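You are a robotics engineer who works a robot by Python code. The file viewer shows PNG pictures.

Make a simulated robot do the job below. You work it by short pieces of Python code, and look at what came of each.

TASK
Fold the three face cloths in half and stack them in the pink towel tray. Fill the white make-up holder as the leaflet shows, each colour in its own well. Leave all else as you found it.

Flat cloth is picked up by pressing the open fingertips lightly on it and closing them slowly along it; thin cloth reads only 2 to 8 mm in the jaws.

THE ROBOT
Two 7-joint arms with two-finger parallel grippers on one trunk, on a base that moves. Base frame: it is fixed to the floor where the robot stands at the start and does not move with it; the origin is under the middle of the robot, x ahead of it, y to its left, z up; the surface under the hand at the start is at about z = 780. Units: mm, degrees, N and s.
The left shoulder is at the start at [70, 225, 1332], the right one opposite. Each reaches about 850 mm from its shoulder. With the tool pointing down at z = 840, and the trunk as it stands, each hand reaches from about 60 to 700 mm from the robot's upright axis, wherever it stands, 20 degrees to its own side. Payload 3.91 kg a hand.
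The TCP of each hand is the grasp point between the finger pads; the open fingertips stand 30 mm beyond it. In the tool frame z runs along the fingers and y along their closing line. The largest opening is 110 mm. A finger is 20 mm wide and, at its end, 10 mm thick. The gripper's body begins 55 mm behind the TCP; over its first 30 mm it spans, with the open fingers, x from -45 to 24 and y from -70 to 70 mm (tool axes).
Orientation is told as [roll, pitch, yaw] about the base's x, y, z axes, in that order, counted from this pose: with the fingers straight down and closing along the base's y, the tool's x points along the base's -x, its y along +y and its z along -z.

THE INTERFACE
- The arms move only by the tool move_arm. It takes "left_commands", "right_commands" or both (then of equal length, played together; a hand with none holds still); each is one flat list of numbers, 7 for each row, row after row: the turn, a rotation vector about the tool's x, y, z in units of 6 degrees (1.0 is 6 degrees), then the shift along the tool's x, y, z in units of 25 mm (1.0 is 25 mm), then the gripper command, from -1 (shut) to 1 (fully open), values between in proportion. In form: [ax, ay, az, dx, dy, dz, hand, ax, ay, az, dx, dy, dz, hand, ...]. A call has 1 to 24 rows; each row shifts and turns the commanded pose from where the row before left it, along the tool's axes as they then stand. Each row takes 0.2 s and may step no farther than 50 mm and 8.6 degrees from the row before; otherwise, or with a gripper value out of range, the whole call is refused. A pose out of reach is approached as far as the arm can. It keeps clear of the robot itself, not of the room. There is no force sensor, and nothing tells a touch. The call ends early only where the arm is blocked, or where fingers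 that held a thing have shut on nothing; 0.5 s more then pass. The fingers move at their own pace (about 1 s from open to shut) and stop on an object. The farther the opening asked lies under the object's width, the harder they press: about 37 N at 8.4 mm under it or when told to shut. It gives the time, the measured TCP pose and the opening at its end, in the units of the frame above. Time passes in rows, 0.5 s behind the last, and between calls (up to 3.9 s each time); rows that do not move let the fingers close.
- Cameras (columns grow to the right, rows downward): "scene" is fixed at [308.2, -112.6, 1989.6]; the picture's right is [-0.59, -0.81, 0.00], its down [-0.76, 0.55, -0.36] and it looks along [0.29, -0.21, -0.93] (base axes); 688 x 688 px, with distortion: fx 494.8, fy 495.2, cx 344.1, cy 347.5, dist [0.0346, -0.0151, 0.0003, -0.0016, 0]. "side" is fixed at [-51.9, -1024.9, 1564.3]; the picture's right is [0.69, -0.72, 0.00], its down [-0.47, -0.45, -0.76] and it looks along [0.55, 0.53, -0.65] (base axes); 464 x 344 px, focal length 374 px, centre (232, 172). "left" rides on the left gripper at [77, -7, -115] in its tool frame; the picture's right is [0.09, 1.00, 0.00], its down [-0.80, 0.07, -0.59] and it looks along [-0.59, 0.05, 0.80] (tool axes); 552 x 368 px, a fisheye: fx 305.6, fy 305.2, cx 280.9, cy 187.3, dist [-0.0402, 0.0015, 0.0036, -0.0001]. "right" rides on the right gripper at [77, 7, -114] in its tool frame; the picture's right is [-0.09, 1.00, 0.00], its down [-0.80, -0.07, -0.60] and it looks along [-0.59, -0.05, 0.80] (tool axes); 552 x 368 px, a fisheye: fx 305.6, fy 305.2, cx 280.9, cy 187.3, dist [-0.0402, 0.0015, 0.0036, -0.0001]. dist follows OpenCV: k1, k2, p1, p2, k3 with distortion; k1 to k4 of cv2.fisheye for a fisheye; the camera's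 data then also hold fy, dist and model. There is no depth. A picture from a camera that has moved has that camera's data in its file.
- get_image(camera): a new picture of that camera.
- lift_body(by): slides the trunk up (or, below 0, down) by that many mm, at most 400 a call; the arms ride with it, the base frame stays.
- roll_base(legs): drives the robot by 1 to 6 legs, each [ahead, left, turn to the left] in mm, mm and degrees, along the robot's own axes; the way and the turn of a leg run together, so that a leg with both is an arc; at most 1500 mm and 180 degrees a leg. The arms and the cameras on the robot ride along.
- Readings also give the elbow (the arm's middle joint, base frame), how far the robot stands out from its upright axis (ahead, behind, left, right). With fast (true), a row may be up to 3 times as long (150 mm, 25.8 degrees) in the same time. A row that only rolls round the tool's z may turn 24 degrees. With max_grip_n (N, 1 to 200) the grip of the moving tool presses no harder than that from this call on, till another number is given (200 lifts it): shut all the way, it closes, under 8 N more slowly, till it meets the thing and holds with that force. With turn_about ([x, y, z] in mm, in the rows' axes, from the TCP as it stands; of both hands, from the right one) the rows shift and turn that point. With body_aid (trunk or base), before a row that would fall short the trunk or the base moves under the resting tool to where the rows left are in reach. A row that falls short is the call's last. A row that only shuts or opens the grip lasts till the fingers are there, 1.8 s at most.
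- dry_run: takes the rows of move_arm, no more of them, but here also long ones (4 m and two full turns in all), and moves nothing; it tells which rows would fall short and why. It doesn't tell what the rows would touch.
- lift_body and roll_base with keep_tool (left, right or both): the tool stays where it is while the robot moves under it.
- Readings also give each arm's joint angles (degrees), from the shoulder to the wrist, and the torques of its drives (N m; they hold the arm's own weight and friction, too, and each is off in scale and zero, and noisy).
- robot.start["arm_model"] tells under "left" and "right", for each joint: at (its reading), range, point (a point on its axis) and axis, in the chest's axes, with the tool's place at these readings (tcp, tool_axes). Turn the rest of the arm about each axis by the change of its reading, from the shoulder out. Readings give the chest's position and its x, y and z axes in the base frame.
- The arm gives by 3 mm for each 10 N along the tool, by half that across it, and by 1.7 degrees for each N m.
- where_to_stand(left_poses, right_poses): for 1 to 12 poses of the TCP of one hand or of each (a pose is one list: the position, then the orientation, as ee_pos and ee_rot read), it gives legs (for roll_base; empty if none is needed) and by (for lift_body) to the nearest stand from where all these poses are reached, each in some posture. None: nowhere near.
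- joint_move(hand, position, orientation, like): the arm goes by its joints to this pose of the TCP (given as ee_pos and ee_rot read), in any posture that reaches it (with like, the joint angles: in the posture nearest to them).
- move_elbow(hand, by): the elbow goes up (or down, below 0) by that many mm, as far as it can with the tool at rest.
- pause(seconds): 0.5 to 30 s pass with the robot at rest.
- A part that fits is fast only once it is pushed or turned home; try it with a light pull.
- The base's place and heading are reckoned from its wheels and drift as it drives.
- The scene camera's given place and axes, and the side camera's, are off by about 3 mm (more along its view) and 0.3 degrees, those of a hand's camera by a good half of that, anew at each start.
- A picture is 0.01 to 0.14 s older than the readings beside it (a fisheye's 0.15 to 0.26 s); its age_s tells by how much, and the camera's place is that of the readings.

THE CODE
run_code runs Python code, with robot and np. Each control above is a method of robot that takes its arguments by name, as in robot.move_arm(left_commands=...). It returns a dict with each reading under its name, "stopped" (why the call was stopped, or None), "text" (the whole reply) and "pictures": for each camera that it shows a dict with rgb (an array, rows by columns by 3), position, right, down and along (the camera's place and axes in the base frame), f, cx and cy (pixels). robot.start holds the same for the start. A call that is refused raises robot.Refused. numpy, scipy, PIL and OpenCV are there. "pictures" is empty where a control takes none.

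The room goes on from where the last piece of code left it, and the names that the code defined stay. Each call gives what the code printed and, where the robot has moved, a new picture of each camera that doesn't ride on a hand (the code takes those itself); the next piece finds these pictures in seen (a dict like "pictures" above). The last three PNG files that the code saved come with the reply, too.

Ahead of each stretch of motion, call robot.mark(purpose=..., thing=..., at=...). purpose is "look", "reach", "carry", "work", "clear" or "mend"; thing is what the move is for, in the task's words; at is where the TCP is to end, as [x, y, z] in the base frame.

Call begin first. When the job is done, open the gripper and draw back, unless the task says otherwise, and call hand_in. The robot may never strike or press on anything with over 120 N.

Request:
begin()

```text
The code runs in /workdir/runs/start0.
t: 0.0
left_ee_pos: [443.8, -9.5, 972.1]
left_ee_rot: [0.1, 0.0, 0.0]
left_width: 110.1
left_joint angles: [13.1, -7.1, -32.2, 97.1, 2.9, -111.8, 30.2]
left_joint torques: [10.19, -7.96, 0.65, 8.29, 0.0, 0.01, 0.09]
left_elbow: [154.0, 177.0, 1048.0]
right_ee_pos: [225.2, -576.2, 1004.2]
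right_ee_rot: [0.2, 0.1, 0.1]
right_width: 110.1
right_joint angles: [28.0, 120.0, -69.2, 109.6, -46.8, 13.5, 90.6]
right_joint torques: [2.43, 12.02, 6.38, -2.71, -0.05, 0.02, -0.08]
right_elbow: [13.0, -494.0, 1454.0]
trunk travel left (down, up): [-827.0, 113.0]
robot x, y, heading: [2.9, -0.2, 0.3]
stands out: [490.0, 260.0, 280.0, 650.0]
chest position: [3.1, -3.4, 1332.2]
chest axes: [[1.0, 0.0, -0.0023], [0.0, 1.0, 0.0026], [0.0023, -0.0026, 1.0]]
at 0 s; pictures: scene, side
```

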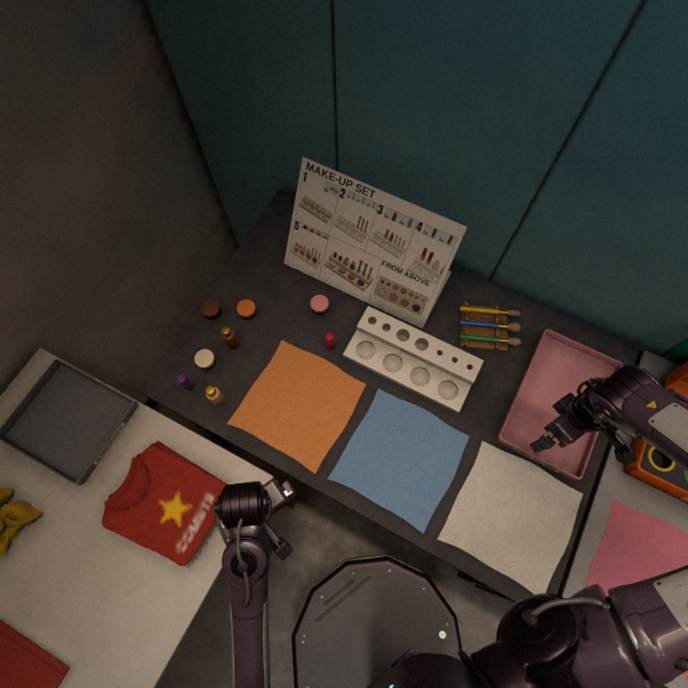

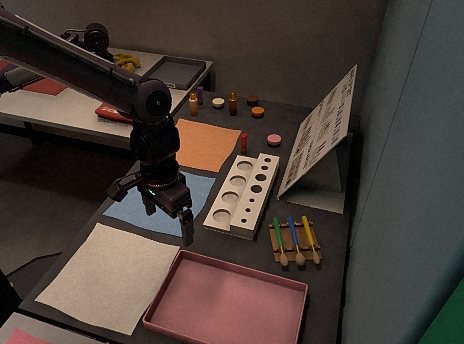

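```python
import numpy as np, cv2, json
from PIL import Image
print(robot.start.keys())
for k,v in robot.start.items():
    if k not in ('pictures','text'): print(k, v)
for c,p in robot.start['pictures'].items():
    print(c,{k:(v if k!='rgb' else v.shape) for k,v in p.items()})
def save(name,img,box=None,s=1,gain=1.0):
    a=img if box is None else img[box[1]:box[3],box[0]:box[2]]
    a=np.clip(a.astype(float)*gain,0,255).astype(np.uint8)
    a=cv2.resize(a,None,fx=s,fy=s,interpolation=cv2.INTER_CUBIC)
    Image.fromarray(a).save(name)
sc=robot.start['pictures']['scene']['rgb']
save('a.png',sc,(270,145,480,335),5,1.6)
save('b.png',sc,(160,270,560,470),3,1.6)
save('c.png',robot.start['pictures']['side']['rgb'],None,3,1.4)
```

```text
dict_keys(['stopped', 'text', 't', 'left_ee_pos', 'left_ee_rot', 'left_width', 'left_joint angles', 'left_joint torques', 'left_elbow', 'right_ee_pos', 'right_ee_rot', 'right_width', 'right_joint angles', 'right_joint torques', 'right_elbow', 'trunk travel left (down, up)', 'robot x, y, heading', 'stands out', 'chest position', 'chest axes', 'pictures', 'arm_model'])
stopped None
t 0.0
left_ee_pos [443.8, -9.5, 972.1]
left_ee_rot [0.1, 0.0, 0.0]
left_width 110.1
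left_joint angles [13.1, -7.1, -32.2, 97.1, 2.9, -111.8, 30.2]
left_joint torques [10.19, -7.96, 0.65, 8.29, 0.0, 0.01, 0.09]
left_elbow [154.0, 177.0, 1048.0]
right_ee_pos [225.2, -576.2, 1004.2]
right_ee_rot [0.2, 0.1, 0.1]
right_width 110.1
right_joint angles [28.0, 120.0, -69.2, 109.6, -46.8, 13.5, 90.6]
right_joint torques [2.43, 12.02, 6.38, -2.71, -0.05, 0.02, -0.08]
right_elbow [13.0, -494.0, 1454.0]
trunk travel left (down, up) [-827.0, 113.0]
robot x, y, heading [2.9, -0.2, 0.3]
stands out [490.0, 260.0, 280.0, 650.0]
chest position [3.1, -3.4, 1332.2]
chest axes [[1.0, 0.0, -0.0023], [0.0, 1.0, 0.0026], [0.0023, -0.0026, 1.0]]
arm_model {'left': {'at': [13.09, -7.08, -32.25, 97.1, 2.94, -111.78, 30.16], 'range': [[-66.0, 170.0], [-23.0, 147.0], [-147.0, 147.0], [2.0, 144.0], [-84.0, 84.0], [-115.0, 115.0], [-172.0, 172.0]], 'point': [[66.9, 158.4, -0.1], [66.9, 228.4, -0.2], [87.3, 217.1, -87.2], [151.1, 180.1, -284.8], [378.2, 31.2, -196.1], [438.3, -3.8, -167.8], [438.6, -4.0, -222.8]], 'axis': [[0.0, -1.0, 0.0026], [0.9735, 0.0006, 0.2287], [-0.227, 0.1258, 0.9657], [-0.5433, -0.8393, -0.0183], [-0.3252, 0.1902, 0.9263], [-0.5028, -0.8644, 0.001], [-0.0048, 0.004, 1.0]], 'slides': [False, False, False, False, False, False, False], 'tcp': [439.2, -4.5, -357.8], 'tool_axes': [[-1.0, 0.0004, -0.0048], [0.0004, 1.0, -0.004], [0.0048, -0.004, -1.0]]}, 'right': {'at': [27.95, 120.03, -69.18, 109.58, -46.81, 13.54, 90.58], 'range': [[-66.0, 170.0], [-23.0, 147.0], [-147.0, 147.0], [2.0, 144.0], [-84.0, 84.0], [-115.0, 115.0], [-172.0, 172.0]], 'point': [[66.9, -151.6, 0.7], [66.9, -221.6, 0.9], [45.7, -299.4, 40.9], [10.1, -490.4, 123.1], [219.3, -553.2, -61.0], [219.8, -570.8, -133.9], [220.0, -570.9, -188.9]], 'axis': [[0.0, -1.0, 0.0026], [-0.8822, -0.0012, -0.4708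], [-0.2356, -0.8646, 0.4438], [0.6797, 0.1797, 0.7111], [0.0108, -0.9719, 0.2353], [0.9999, 0.012, 0.0037], [0.0037, -0.0011, -1.0]], 'slides': [False, False, False, False, False, False, False], 'tcp': [220.5, -571.0, -323.9], 'tool_axes': [[-1.0, -0.0019, -0.0037], [-0.0018, 1.0, -0.0011], [0.0037, -0.0011, -1.0]]}}
scene {'position': array([ 308.2, -112.6, 1989.6]), 'right': array([-0.5859, -0.8104,  0.    ]), 'down': array([-0.7564,  0.5469, -0.3588]), 'along': array([ 0.2907, -0.2102, -0.9334]), 'f': 494.8, 'cx': 344.1, 'cy': 347.5, 'fy': 495.2, 'dist': array([ 0.0346, -0.0151,  0.0003, -0.0016,  0.    ]), 'model': 'radial', 'age_s': 0.016, 'rgb': (688, 688, 3)}
right {'position': array([ 148. , -570.5, 1119.4]), 'right': array([0.0873, 0.9962, 0.0028]), 'down': array([ 0.801 , -0.0719,  0.5943]), 'along': array([ 0.5922, -0.0496, -0.8043]), 'f': 305.6, 'cx': 280.9, 'cy': 187.3, 'fy': 305.2, 'dist': array([-0.0402,  0.0015,  0.0036, -0.0001]), 'model': 'fisheye', 'age_s': 0.213, 'rgb': (368, 552, 3)}
left {'position': array([ 364. ,  -16.7, 1086.3]), 'right': array([-8.640e-02,  9.963e-01,  1.000e-04]), 'down': array([0.8005, 0.0693, 0.5953]), 'along': array([ 0.5931,  0.0515, -0.8035]), 'f': 305.6, 'cx': 280.9, 'cy': 187.3, 'fy': 305.2, 'dist': array([-0.0402,  0.0015,  0.0036, -0.0001]), 'model': 'fisheye', 'age_s': 0.231, 'rgb': (368, 552, 3)}
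side {'position': array([  -51.9, -1024.9,  1564.3]), 'right': array([ 0.6938, -0.7201,  0.    ]), 'down': array([-0.4673, -0.4503, -0.7608]), 'along': array([ 0.5479,  0.5279, -0.649 ]), 'f': 374.1, 'cx': 232.0, 'cy': 172.0, 'age_s': 0.023, 'rgb': (344, 464, 3)}
at 0 s; pictures: a.png, b.png, c.png
```

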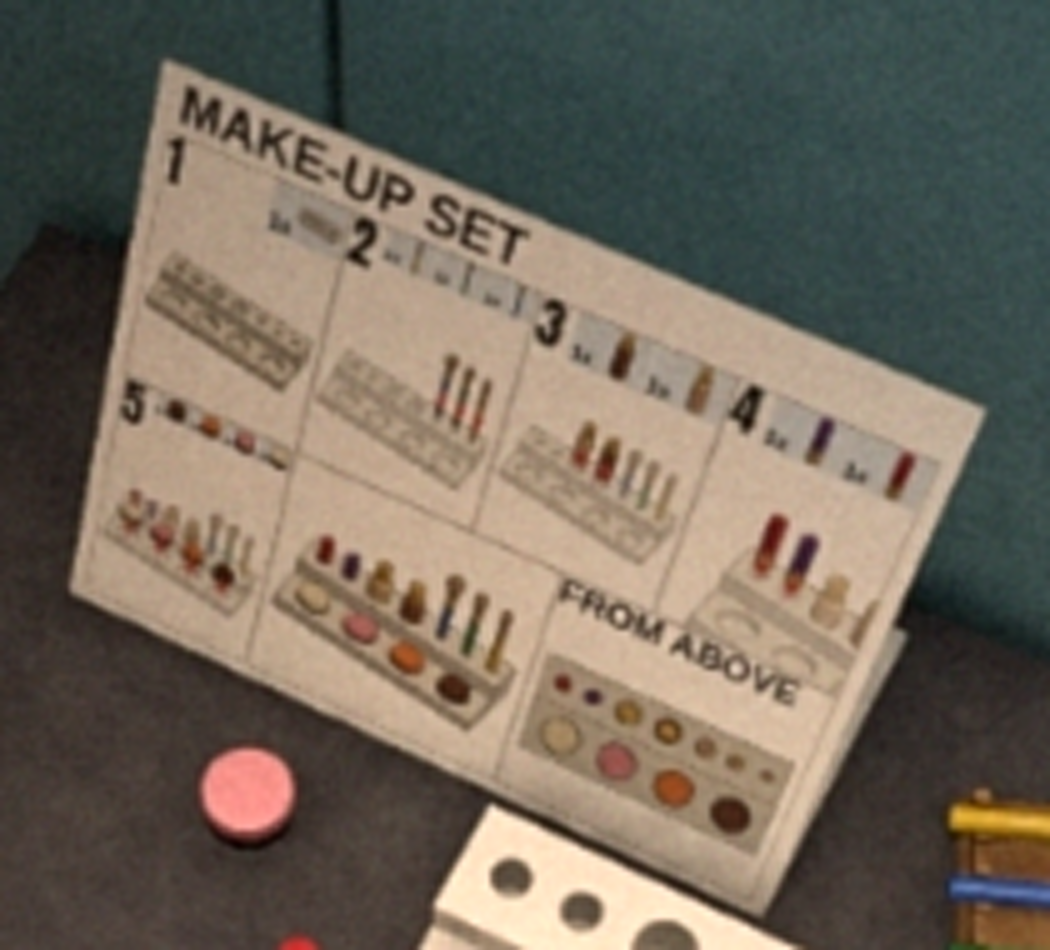

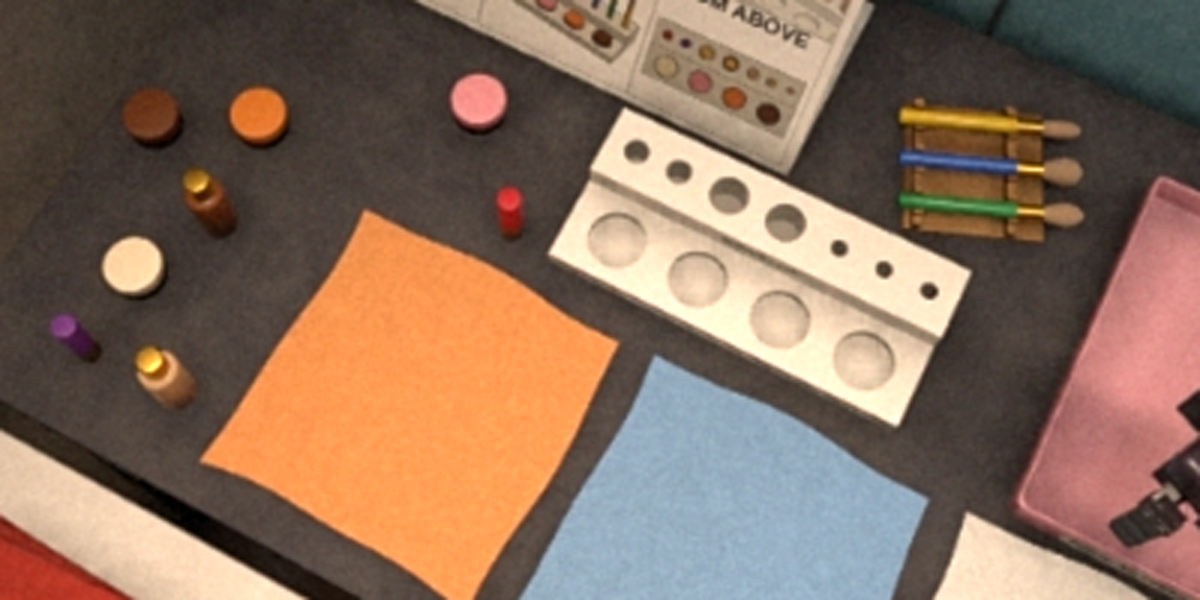

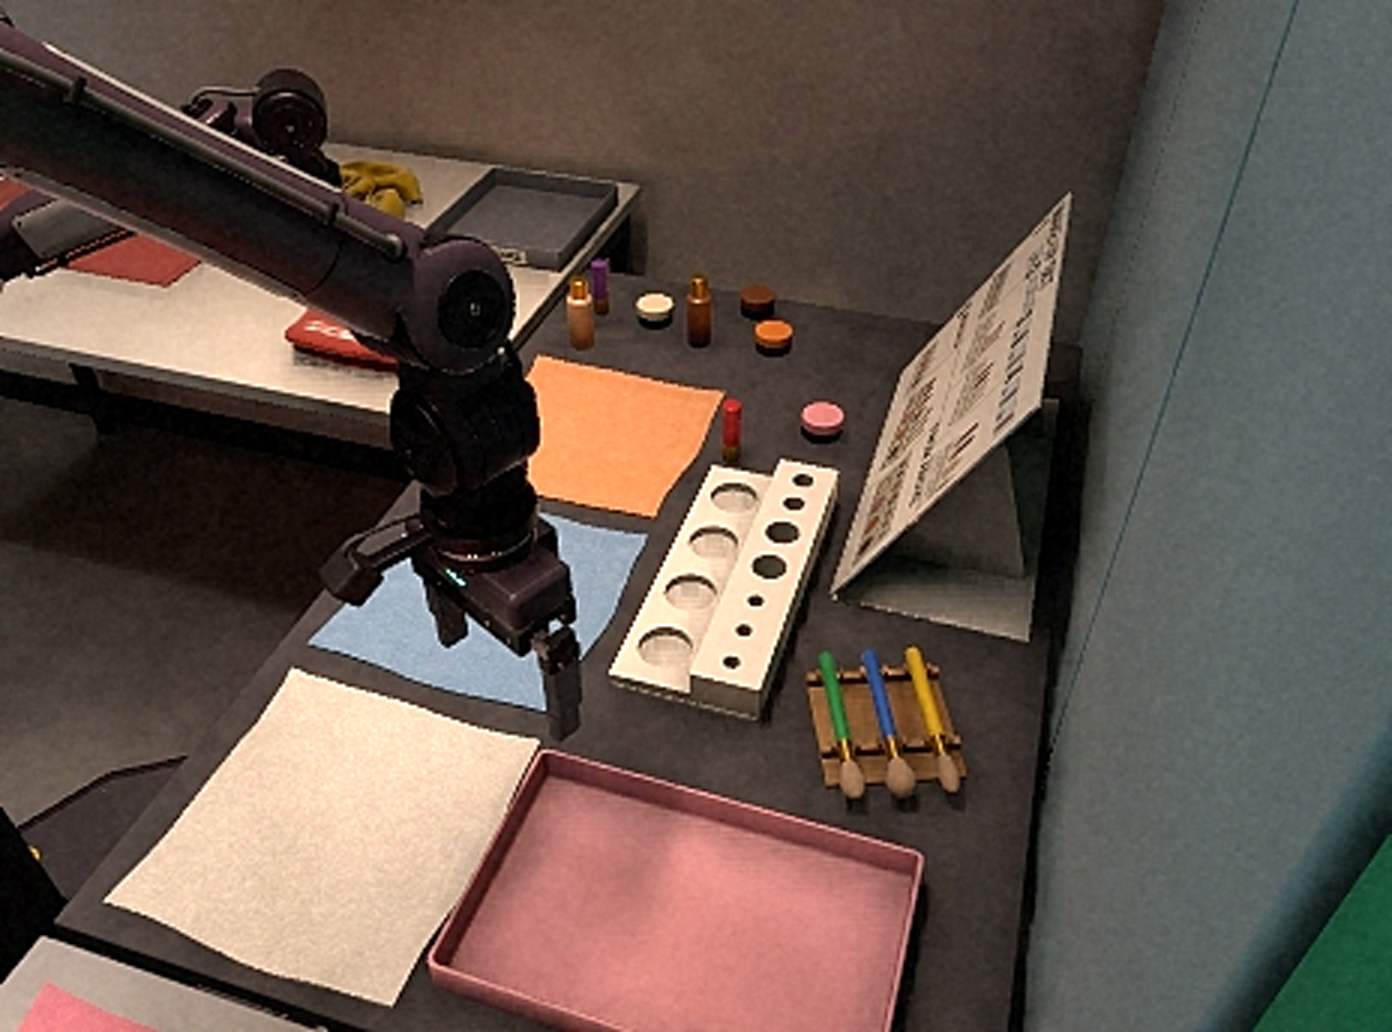

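```python
def cam_K(p):
    return np.array([[p['f'],0,p['cx']],[0,p.get('fy',p['f']),p['cy']],[0,0,1.]])
def cam_R(p):
    return np.array([p['right'],p['down'],p['along']],float)
def proj(p,X):
    X=np.atleast_2d(np.array(X,float))
    c=(X-np.array(p['position']))@cam_R(p).T
    x=c[:,0]/c[:,2]; y=c[:,1]/c[:,2]
    m=p.get('model')
    if m=='fisheye':
        r=np.hypot(c[:,0],c[:,1]); th=np.arctan2(r,c[:,2]); k=p['dist']
        td=th*(1+k[0]*th**2+k[1]*th**4+k[2]*th**6+k[3]*th**8)
        x=c[:,0]/np.maximum(r,1e-9)*td; y=c[:,1]/np.maximum(r,1e-9)*td
    elif m=='radial':
        k1,k2,p1,p2,k3=p['dist']; r2=x*x+y*y; g=1+k1*r2+k2*r2**2+k3*r2**3
        x,y=x*g+2*p1*x*y+p2*(r2+2*x*x), y*g+p1*(r2+2*y*y)+2*p2*x*y
    return np.stack([p['f']*x+p['cx'],p.get('fy',p['f'])*y+p['cy']],1)
def ray(p,uv):
    uv=np.array(uv,float).reshape(-1,1,2); m=p.get('model')
    if m=='fisheye': n=cv2.fisheye.undistortPoints(uv,cam_K(p),np.array(p['dist'],float))
    elif m=='radial': n=cv2.undistortPoints(uv,cam_K(p),np.array(p['dist'],float))
    else: n=cv2.undistortPoints(uv,cam_K(p),None)
    n=n.reshape(-1,2); d=np.c_[n,np.ones(len(n))]@cam_R(p)
    return d/np.linalg.norm(d,axis=1,keepdims=True)
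def onz(p,uv,z):
    d=ray(p,uv); o=np.array(p['position'],float)
    return o+d*((z-o[2])/d[:,2])[:,None]
def tri(*obs):
    A=np.zeros((3,3));b=np.zeros(3)
    for p,uv in obs:
        d=ray(p,uv)[0]; M=np.eye(3)-np.outer(d,d); A+=M; b+=M@np.array(p['position'])
    X=np.linalg.solve(A,b)
    return X,[np.round(proj(p,X)[0]-uv,1) for p,uv in obs]
def ortho(p,z,x0,x1,y0,y1,s=1.5,gain=1.4,grid=50,name=None):
    # image: up=+x, left=+y
    xs=np.arange(x1,x0,-1/s); ys=np.arange(y1,y0,-1/s)
    XX,YY=np.meshgrid(xs,ys,indexing='ij')
    uv=proj(p,np.c_[XX.ravel(),YY.ravel(),np.full(XX.size,z)]).astype(np.float32).reshape(XX.shape+(2,))
    a=cv2.remap(p['rgb'],uv[...,0],uv[...,1],cv2.INTER_CUBIC)
    a=np.clip(a.astype(float)*gain,0,255).astype(np.uint8)
    if grid:
        b=a.copy()
        for x in range(int(np.ceil(x0/grid))*grid,int(x1)+1,grid):
            r=int(round((x1-x)*s)); cv2.line(b,(0,r),(b.shape[1],r),(0,255,255),1); 
        for y in range(int(np.ceil(y0/grid))*grid,int(y1)+1,grid):
            c=int(round((y1-y)*s)); cv2.line(b,(c,0),(c,b.shape[0]),(0,255,255),1)
        a=cv2.addWeighted(a,0.75,b,0.25,0)
        for x in range(int(np.ceil(x0/grid))*grid,int(x1)+1,grid):
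            cv2.putText(a,str(x),(2,int((x1-x)*s)-2),0,0.4,(255,255,0),1)
        for y in range(int(np.ceil(y0/grid))*grid,int(y1)+1,grid):
            cv2.putText(a,str(y),(int((y1-y)*s)+2,12),0,0.4,(255,255,0),1)
    if name: Image.fromarray(a).save(name)
    return a
P0=robot.start['pictures']
r=robot.get_image(camera='left'); print(r.keys()); L0=r['pictures']['left']
R0=robot.get_image(camera='right')['pictures']['right']
save('a.png',L0['rgb'],None,2,1.3); save('b.png',R0['rgb'],None,2,1.3)
_=ortho(P0['scene'],780,-100,1000,-1000,400,1.0,name='c.png',grid=100)
```

```text
dict_keys(['stopped', 'text', 'taken', 'pictures'])
at 0 s; pictures: a.png, b.png, c.png
```

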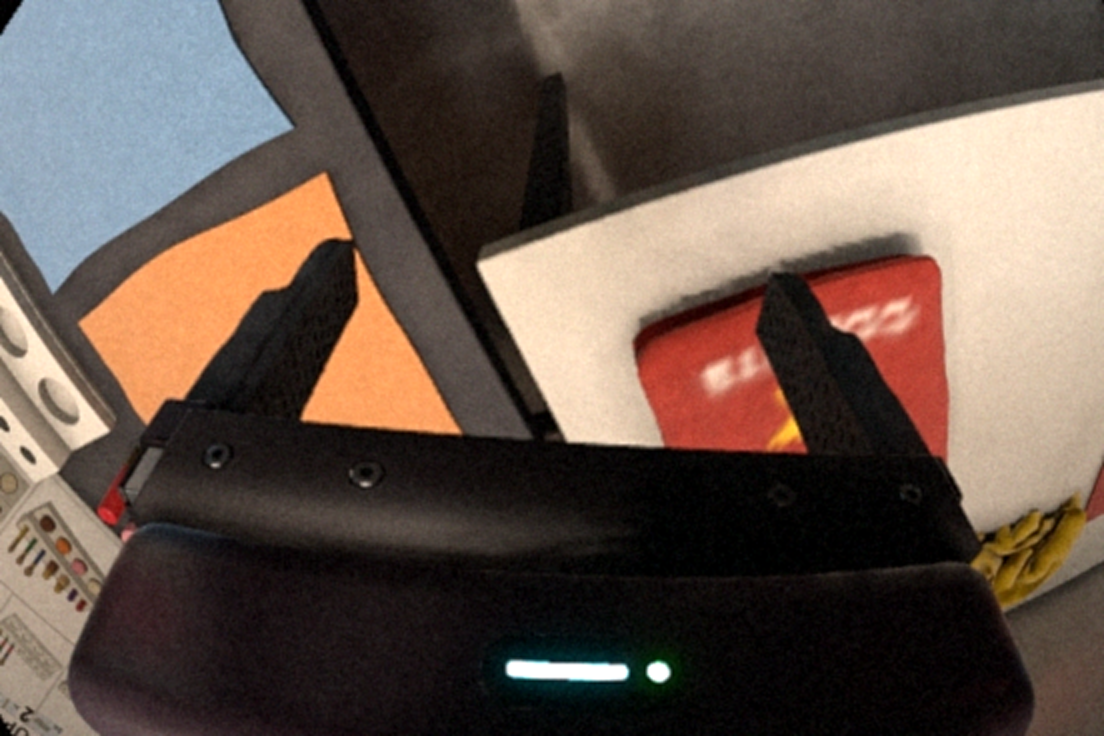

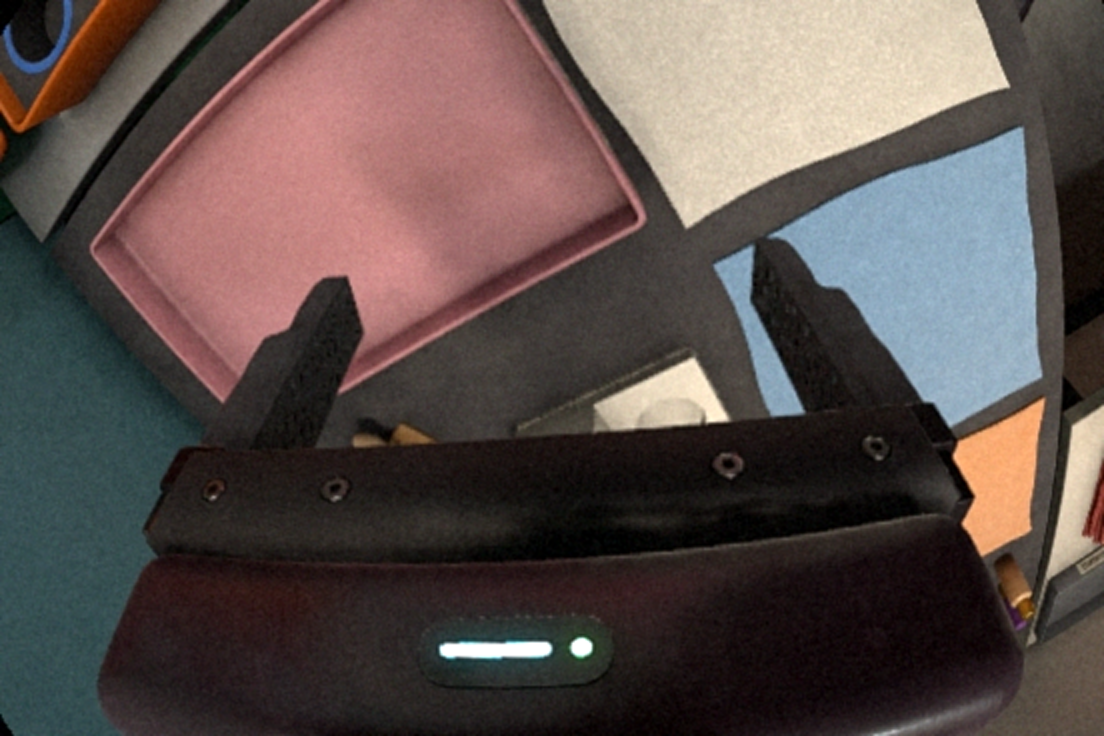

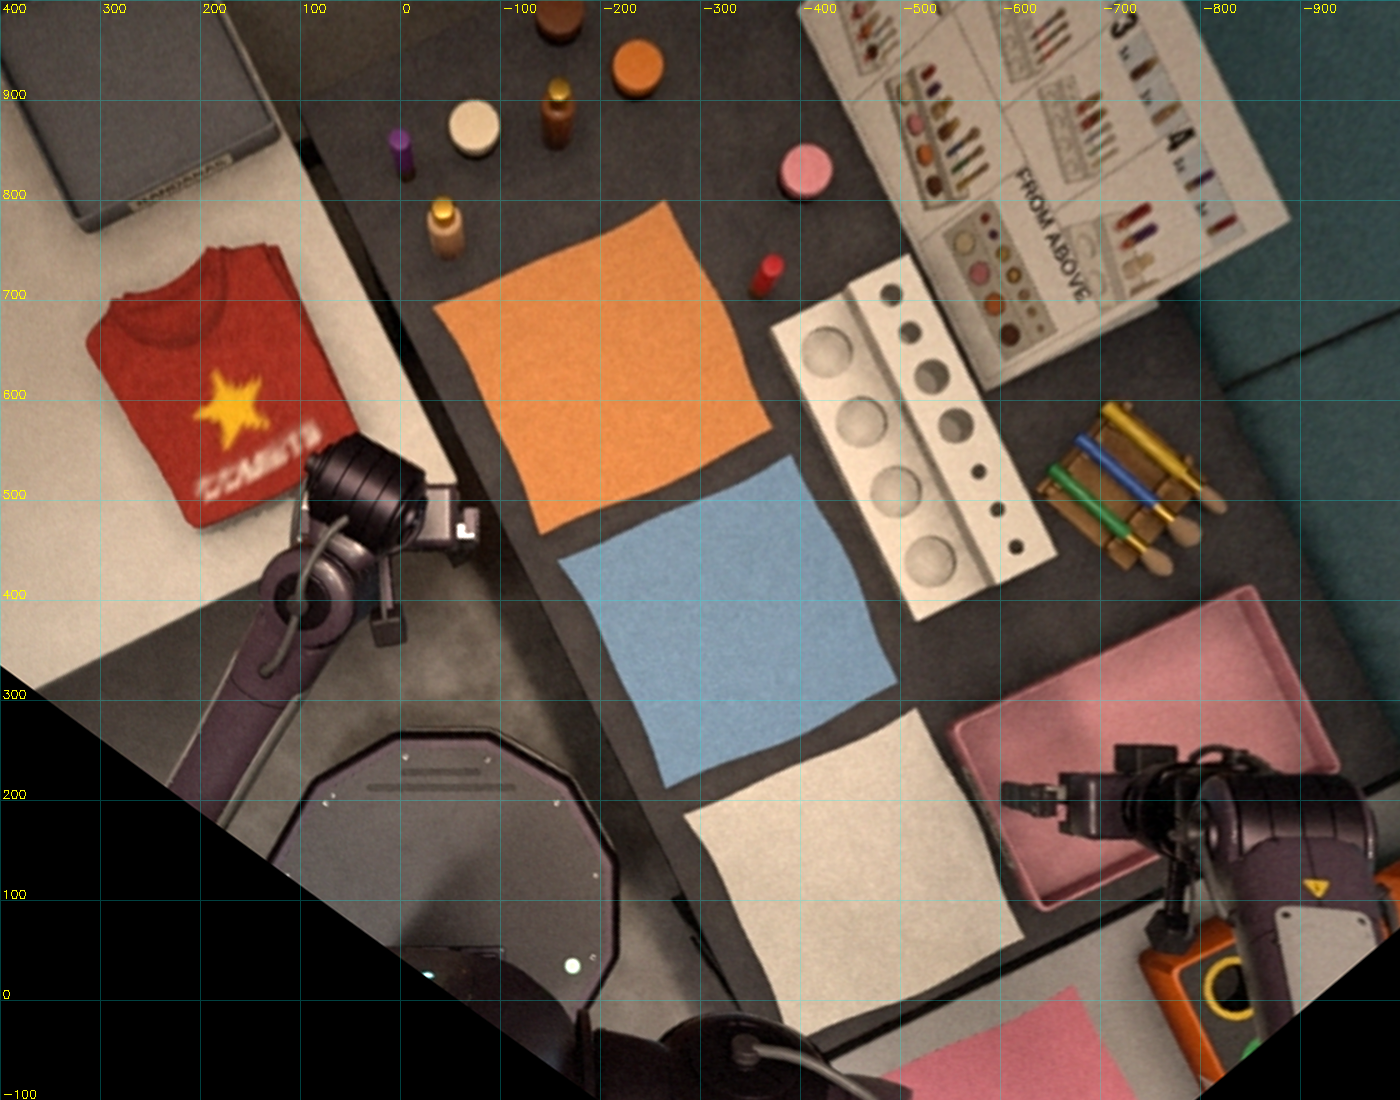

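```python
S=P0['scene'];D=P0['side']
def zoom(p,box,s,name,gain=1.4,step=10):
    a=p['rgb'][box[1]:box[3],box[0]:box[2]]
    a=np.clip(a.astype(float)*gain,0,255).astype(np.uint8)
    a=cv2.resize(a,None,fx=s,fy=s,interpolation=cv2.INTER_CUBIC)
    for u in range((box[0]//step+1)*step,box[2],step):
        c=int((u-box[0]+.5)*s); cv2.line(a,(c,0),(c,8),(0,255,255),1); cv2.putText(a,str(u),(c-10,20),0,0.35,(255,255,0),1)
    for v in range((box[1]//step+1)*step,box[3],step):
        c=int((v-box[1]+.5)*s); cv2.line(a,(0,c),(8,c),(0,255,255),1); cv2.putText(a,str(v),(10,c+4),0,0.35,(255,255,0),1)
    Image.fromarray(a).save(name)
def z2p(box,s,c,r): return (box[0]+(c+.5)/s-.5, box[1]+(r+.5)/s-.5)
sb=lambda c,r:z2p((160,270),3,c,r); sd=lambda c,r:z2p((0,0),3,c,r)
pts={'or_farL':(sb(364,210),sd(724,391)),'or_nearL':(sb(201,460),sd(539,355)),'or_farR':(sb(619,343),sd(657,516)),'bl_farL':(sb(656,355),sd(647,534)),
'wh_farL':(sb(967,513),sd(539,739)),'hold_FL':(sb(550,256),sd(712,465)),'hold_FR':(sb(898,423),sd(609,672)),'hold_BL':(sb(624,108),sd(838,469)),'hold_BR':(sb(971,271),sd(759,688)),
'h1':(sb(637,150),sd(803,480)),'h7':(sb(929,291),sd(732,662)),'pink':(sb(479,99),sd(822,415)),'red':(sb(510,196),sd(733,404)),'cream':(sb(133,265),sd(655,303)),'brown':(sb(151,114),sd(757,295)),'orange':(sb(259,113),sd(773,331)),
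'purple':(sb(64,326),sd(599,261)),'beige':(sb(149,359),sd(579,281)),'bbrown':(sb(195,180),sd(699,279)),'trayFL':(sb(1160,178),sd(922,853)),'trayNL':(sb(1017,508),sd(543,752))}
for k,(a,b) in pts.items():
    X,e=tri((S,a),(D,b)); print(k,X.round(1),e)
save('a.png',S['rgb'],(200,400,688,688),3,1.8)
```

```text
or_farL [ 791.6 -260.3  796.1] [array([0.1, 0.8]), array([ 0.5, -0.2])]
or_nearL [687.6 -34.3 794.9] [array([0. , 0.3]), array([ 0.2, -0.1])]
or_farR [ 568.2 -368.5  796.2] [array([ 0., -0.]), array([-0.1,  0. ])]
bl_farL [ 539.5 -385.5  800.4] [array([0.1, 0.6]), array([ 0.5, -0.2])]
wh_farL [ 290.9 -508.3  799.5] [array([0.1, 0.3]), array([ 0.2, -0.1])]
hold_FL [ 659.6 -363.3  811. ] [array([0. , 0.4]), array([ 0.2, -0.1])]
hold_FR [ 376.7 -506.   814.2] [array([0.2, 0.8]), array([ 0.7, -0.3])]
hold_BL [ 722.6 -487.3  838.1] [array([0. , 0.9]), array([ 0.6, -0.3])]
hold_BR [ 437.1 -628.6  840.7] [array([0.1, 0.7]), array([ 0.6, -0.3])]
h1 [ 684.2 -472.4  837.5] [array([0.1, 1.2]), array([ 0.8, -0.4])]
h7 [ 444.6 -590.6  838. ] [array([0.1, 0.7]), array([ 0.6, -0.2])]
pink [ 811.  -396.1  817.7] [array([0.1, 1. ]), array([ 0.7, -0.4])]
red [ 703.1 -354.7  866.7] [array([0.1, 1. ]), array([ 0.6, -0.3])]
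cream [855.4 -74.9 817.1] [array([0. , 0.4]), array([ 0.2, -0.1])]
brown [ 966.8 -157.3  816.7] [array([0. , 0.8]), array([ 0.4, -0.2])]
orange [ 912.4 -233.4  816.8] [array([0.1, 1. ]), array([ 0.6, -0.3])]
purple [820.1  -7.4 866.7] [array([0. , 0.2]), array([ 0.1, -0. ])]
beige [751.5 -48.  880.2] [array([0. , 0.6]), array([ 0.3, -0.1])]
bbrown [ 858.7 -153.5  881.3] [array([0.1, 0.9]), array([ 0.5, -0.2])]
trayFL [ 407.7 -817.5  830.8] [array([0.1, 0.8]), array([ 0.7, -0.4])]
trayNL [ 272.8 -535.8  822.3] [array([-0.1, -0.4]), array([-0.4,  0.1])]
at 0 s; pictures: a.png
```

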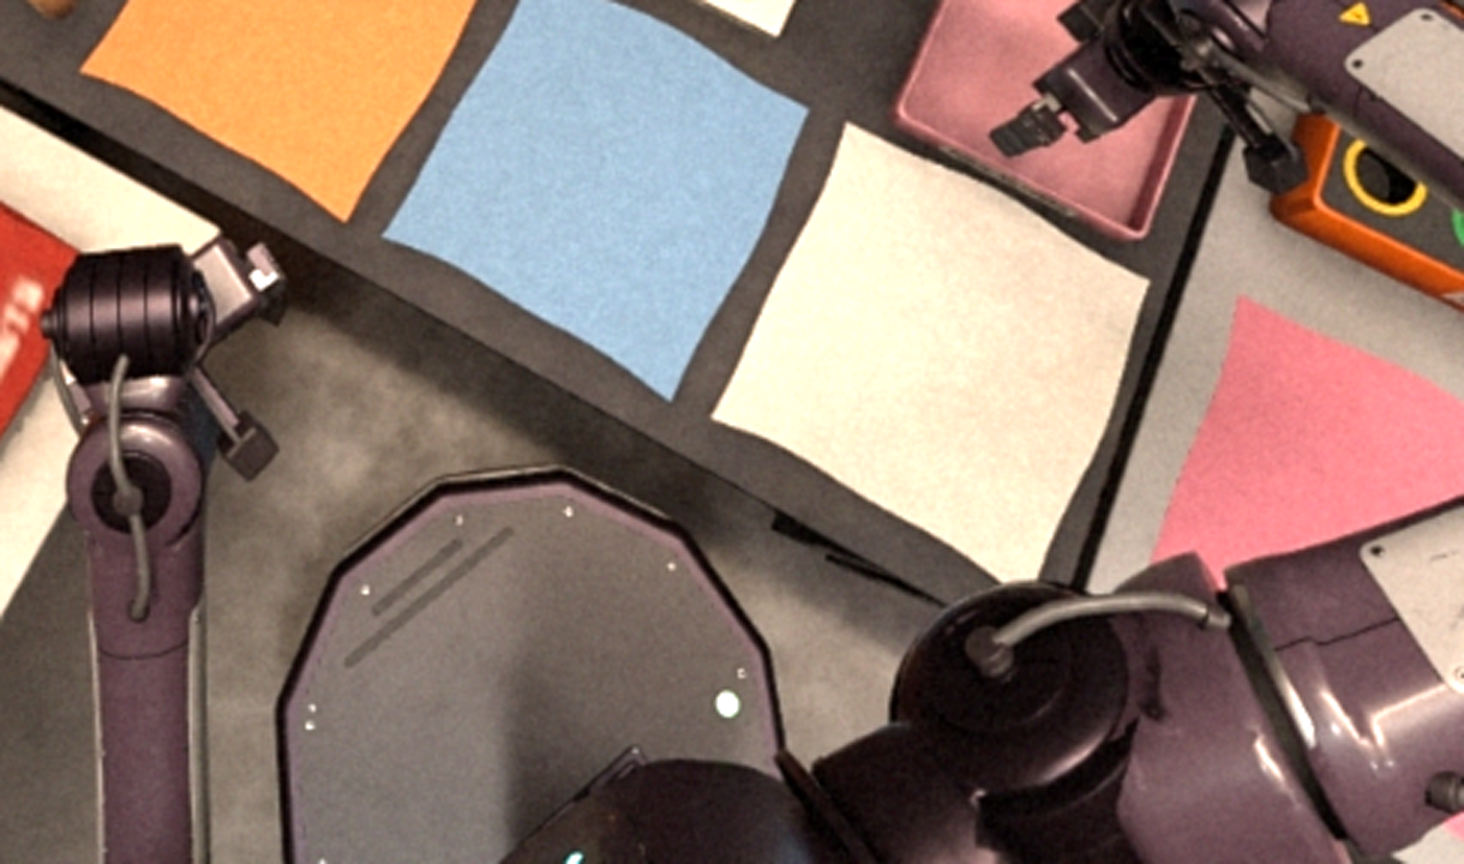

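```python
from scipy.spatial.transform import Rotation as Rot
TH=np.radians(-63.5)
RT=np.array([[np.cos(TH),-np.sin(TH),0],[np.sin(TH),np.cos(TH),0],[0,0,1]])  # T->base
def camT(p):
    q=dict(p)
    for k in('position','right','down','along'): q[k]=RT.T@np.array(p[k],float)
    return q
ST=camT(S);DT=camT(D)
_=ortho(ST,796,-100,1050,-500,950,1.0,name='a.png',grid=100)
_=ortho(DT,796,-300,1050,-500,950,1.0,name='b.png',grid=100)
# leaflet: average several pictures
ims=[robot.get_image(camera='scene')['pictures']['scene']['rgb'].astype(float) for i in range(8)]
print([np.abs(ims[0]-i).mean() for i in ims])
avg=np.mean(ims,0)
sa=lambda c,r:z2p((270,145),5,c,r)
src=np.float32([sa(165,60),sa(987,408),sa(762,912),sa(68,595)]); dst=np.float32([[0,0],[1400,0],[1400,1000],[0,1000]])
H=cv2.getPerspectiveTransform(src,dst)
Image.fromarray(np.clip(cv2.warpPerspective(avg,H,(1400,1000),flags=cv2.INTER_LANCZOS4)*1.8,0,255).astype(np.uint8)).save('c.png')
```

```text
[np.float64(0.0), np.float64(1.83494738146746), np.float64(1.8368417049756625), np.float64(1.834437533802055), np.float64(1.8322544844059852), np.float64(1.834634712457184), np.float64(1.8379142160176671), np.float64(1.8381705482693347)]
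at 0 s; pictures: a.png, b.png, c.png
```

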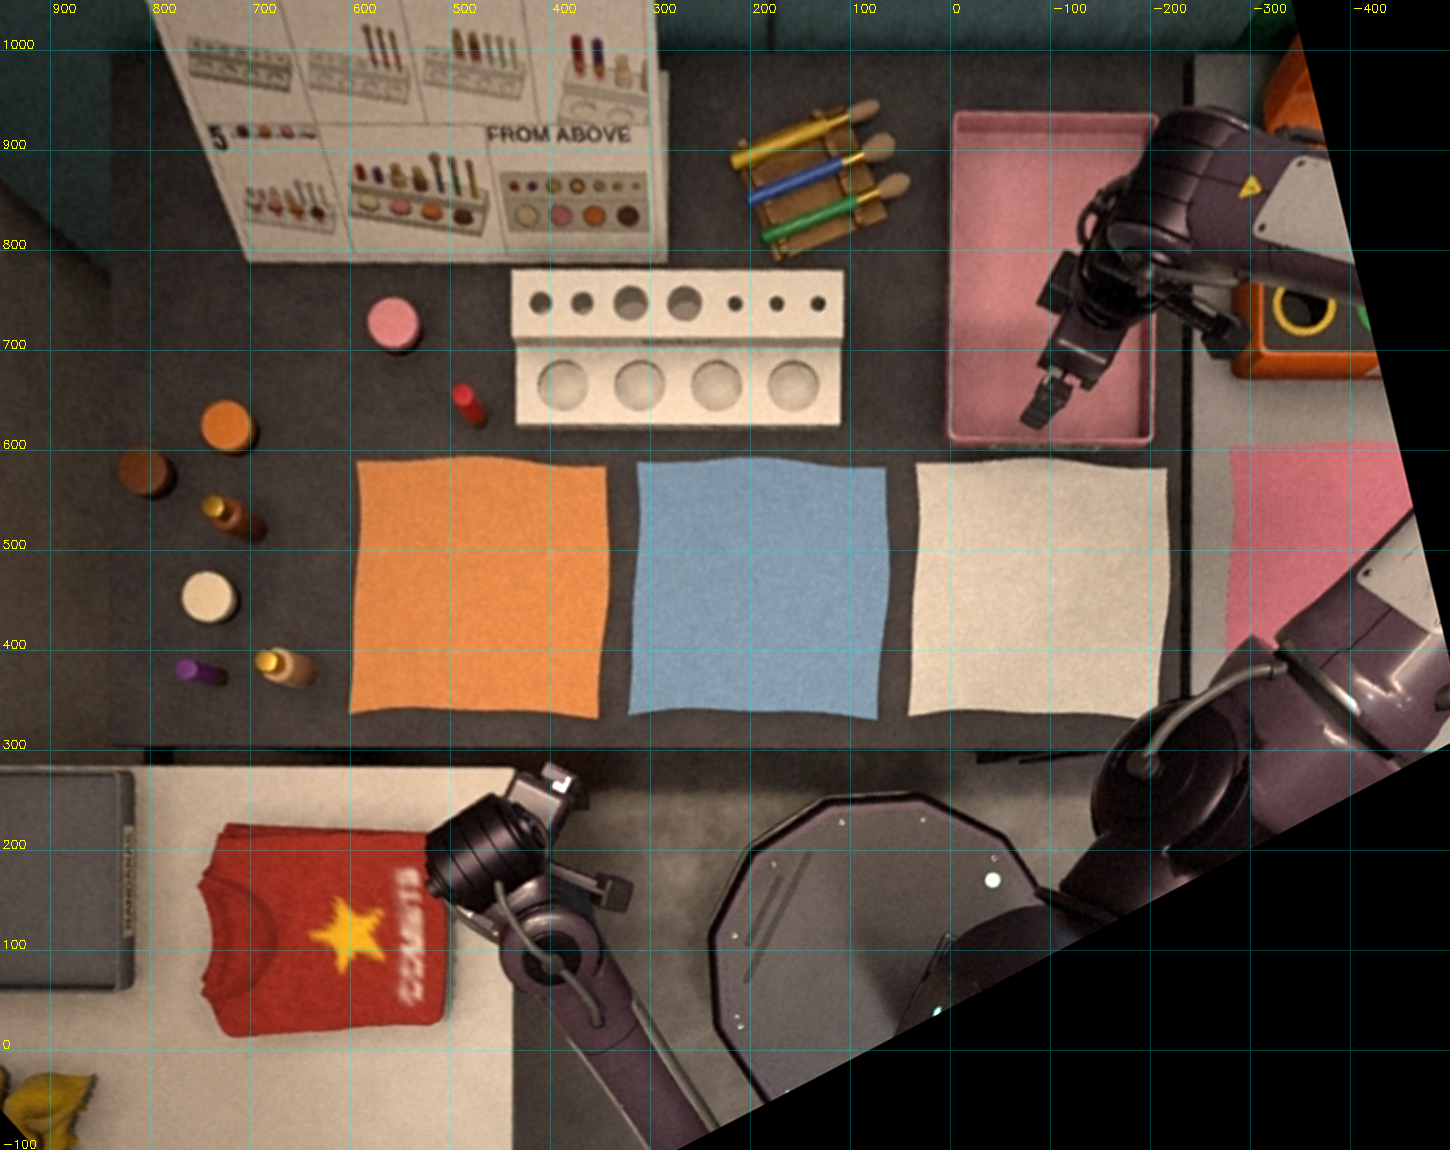

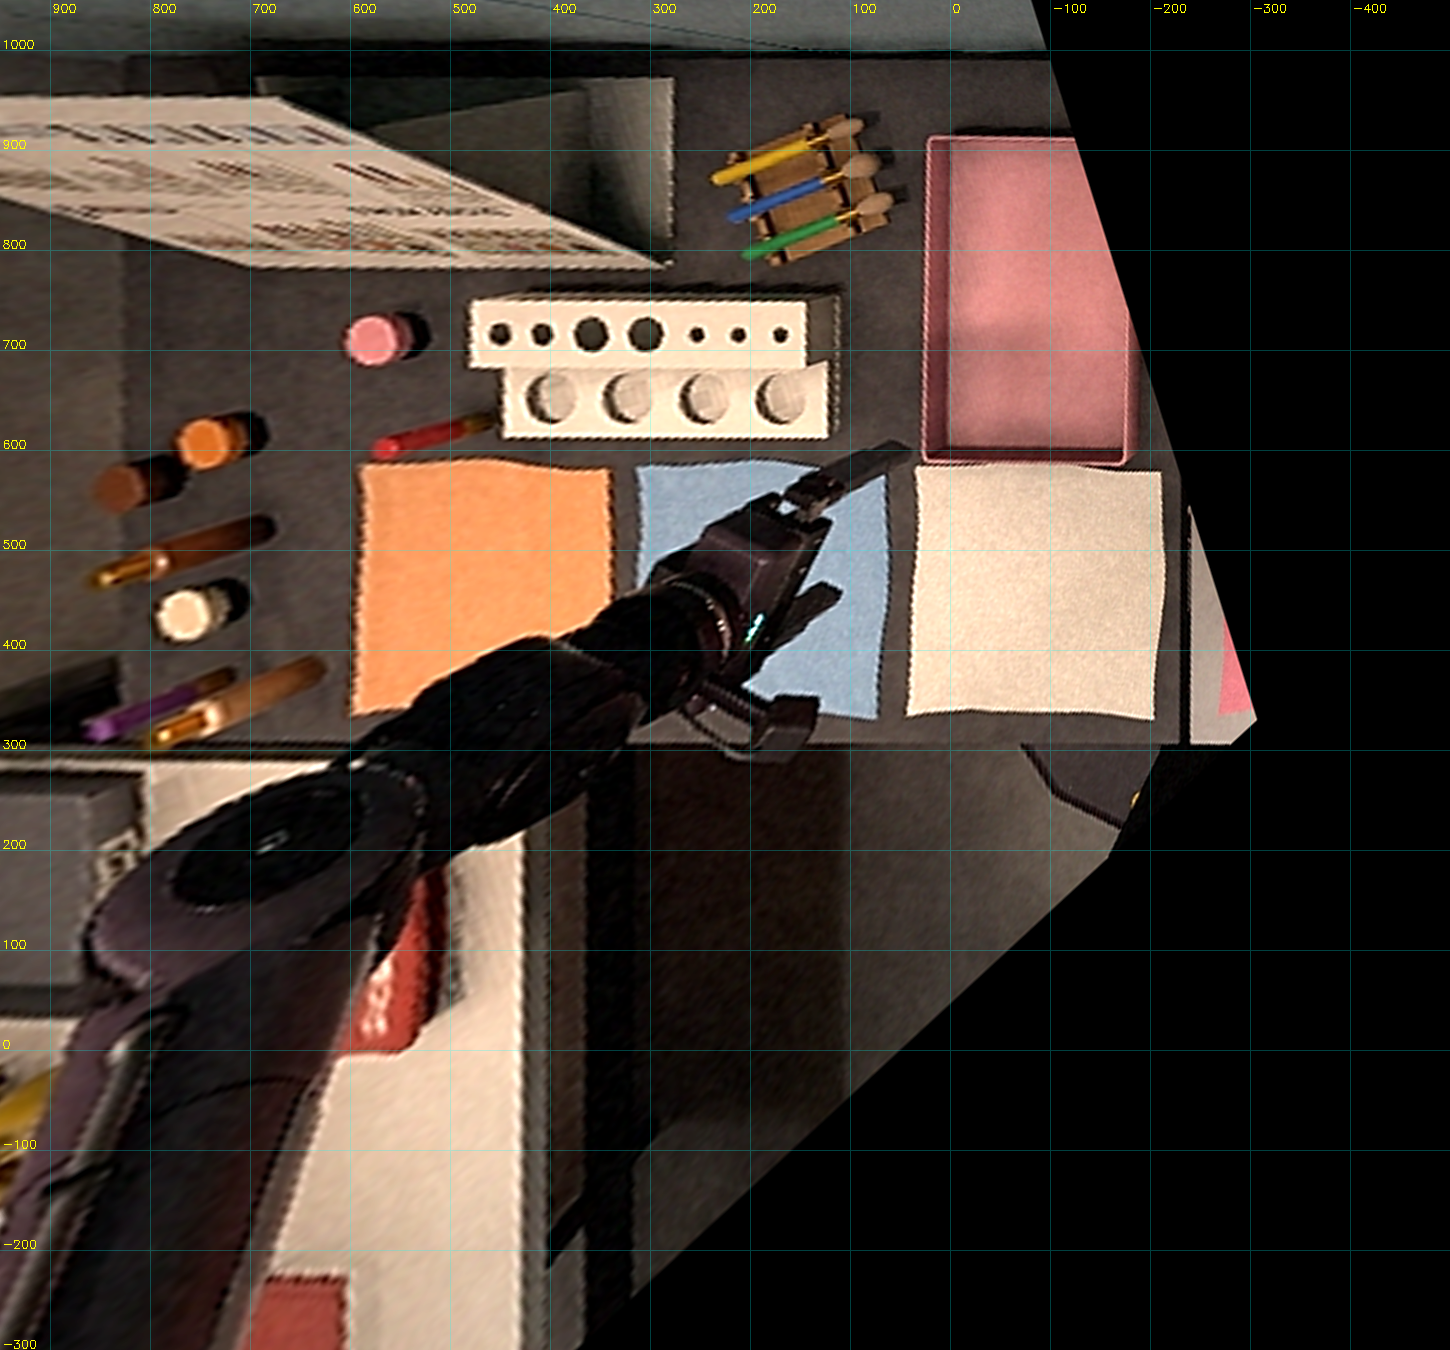

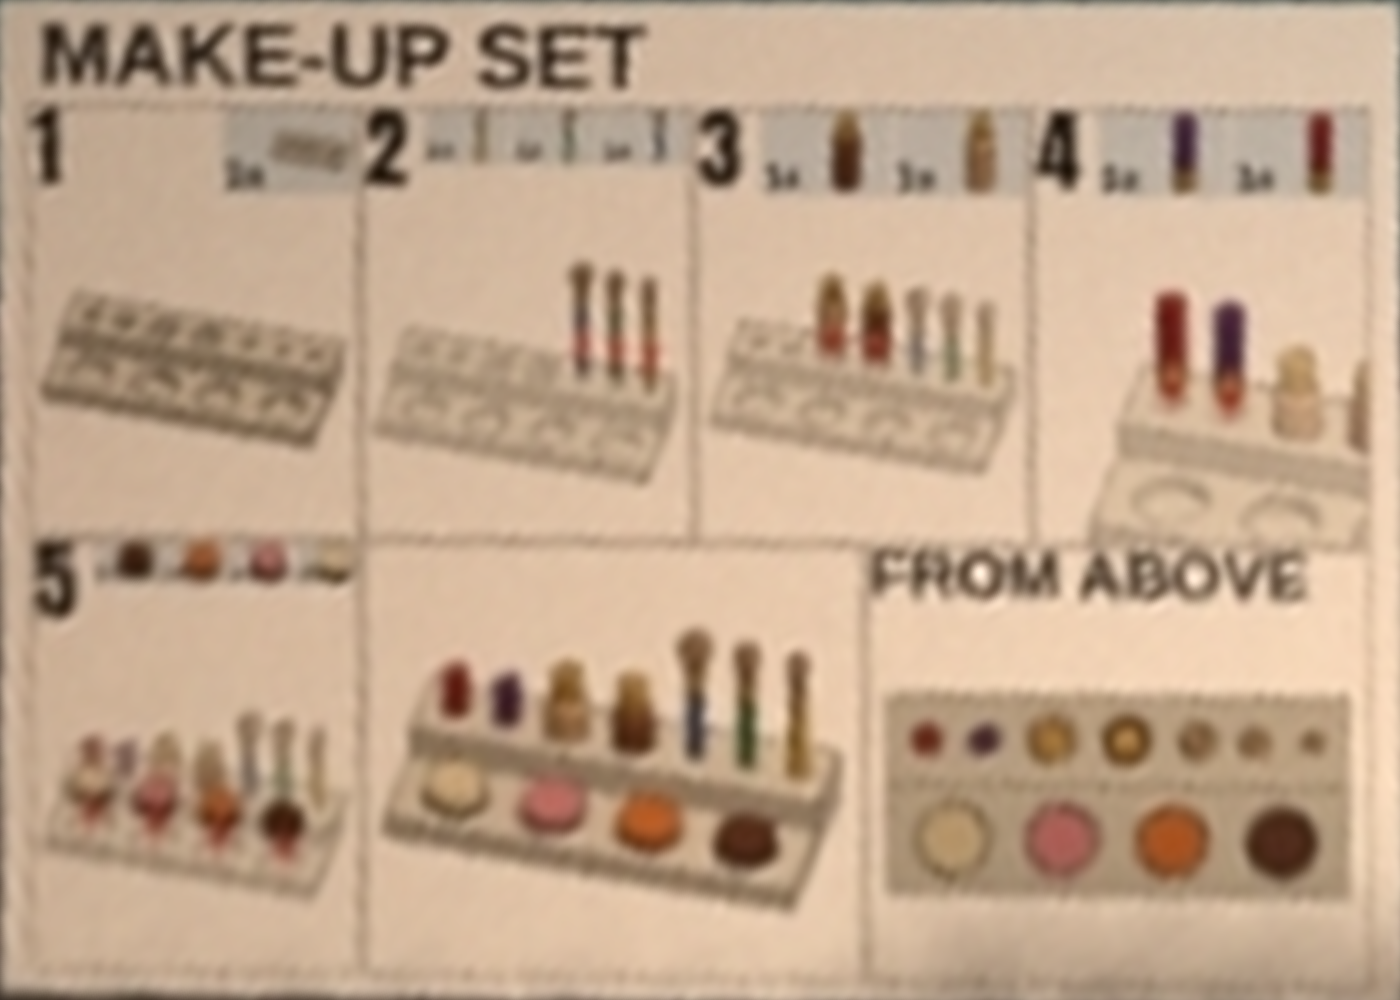

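```python
def avgimg(cam,n=8):
    ps=[robot.get_image(camera=cam)['pictures'][cam] for i in range(n)]
    q=dict(ps[0]); q['rgb']=np.mean([p['rgb'].astype(float) for p in ps],0).astype(np.float32); return q
Sa=avgimg('scene',12);Da=avgimg('side',12);La=avgimg('left',8);Ra=avgimg('right',8)
def gam(a,g=0.5): return (255*(np.clip(a,0,255)/255.)**g)
save('a.png',gam(Sa['rgb'],0.5),(0,344,688,688),2)
save('b.png',gam(Da['rgb'],0.45),(0,0,300,344),4)
save('c.png',gam(La['rgb'],0.45),None,2)
```

```text
at 0 s; pictures: a.png, b.png, c.png
```

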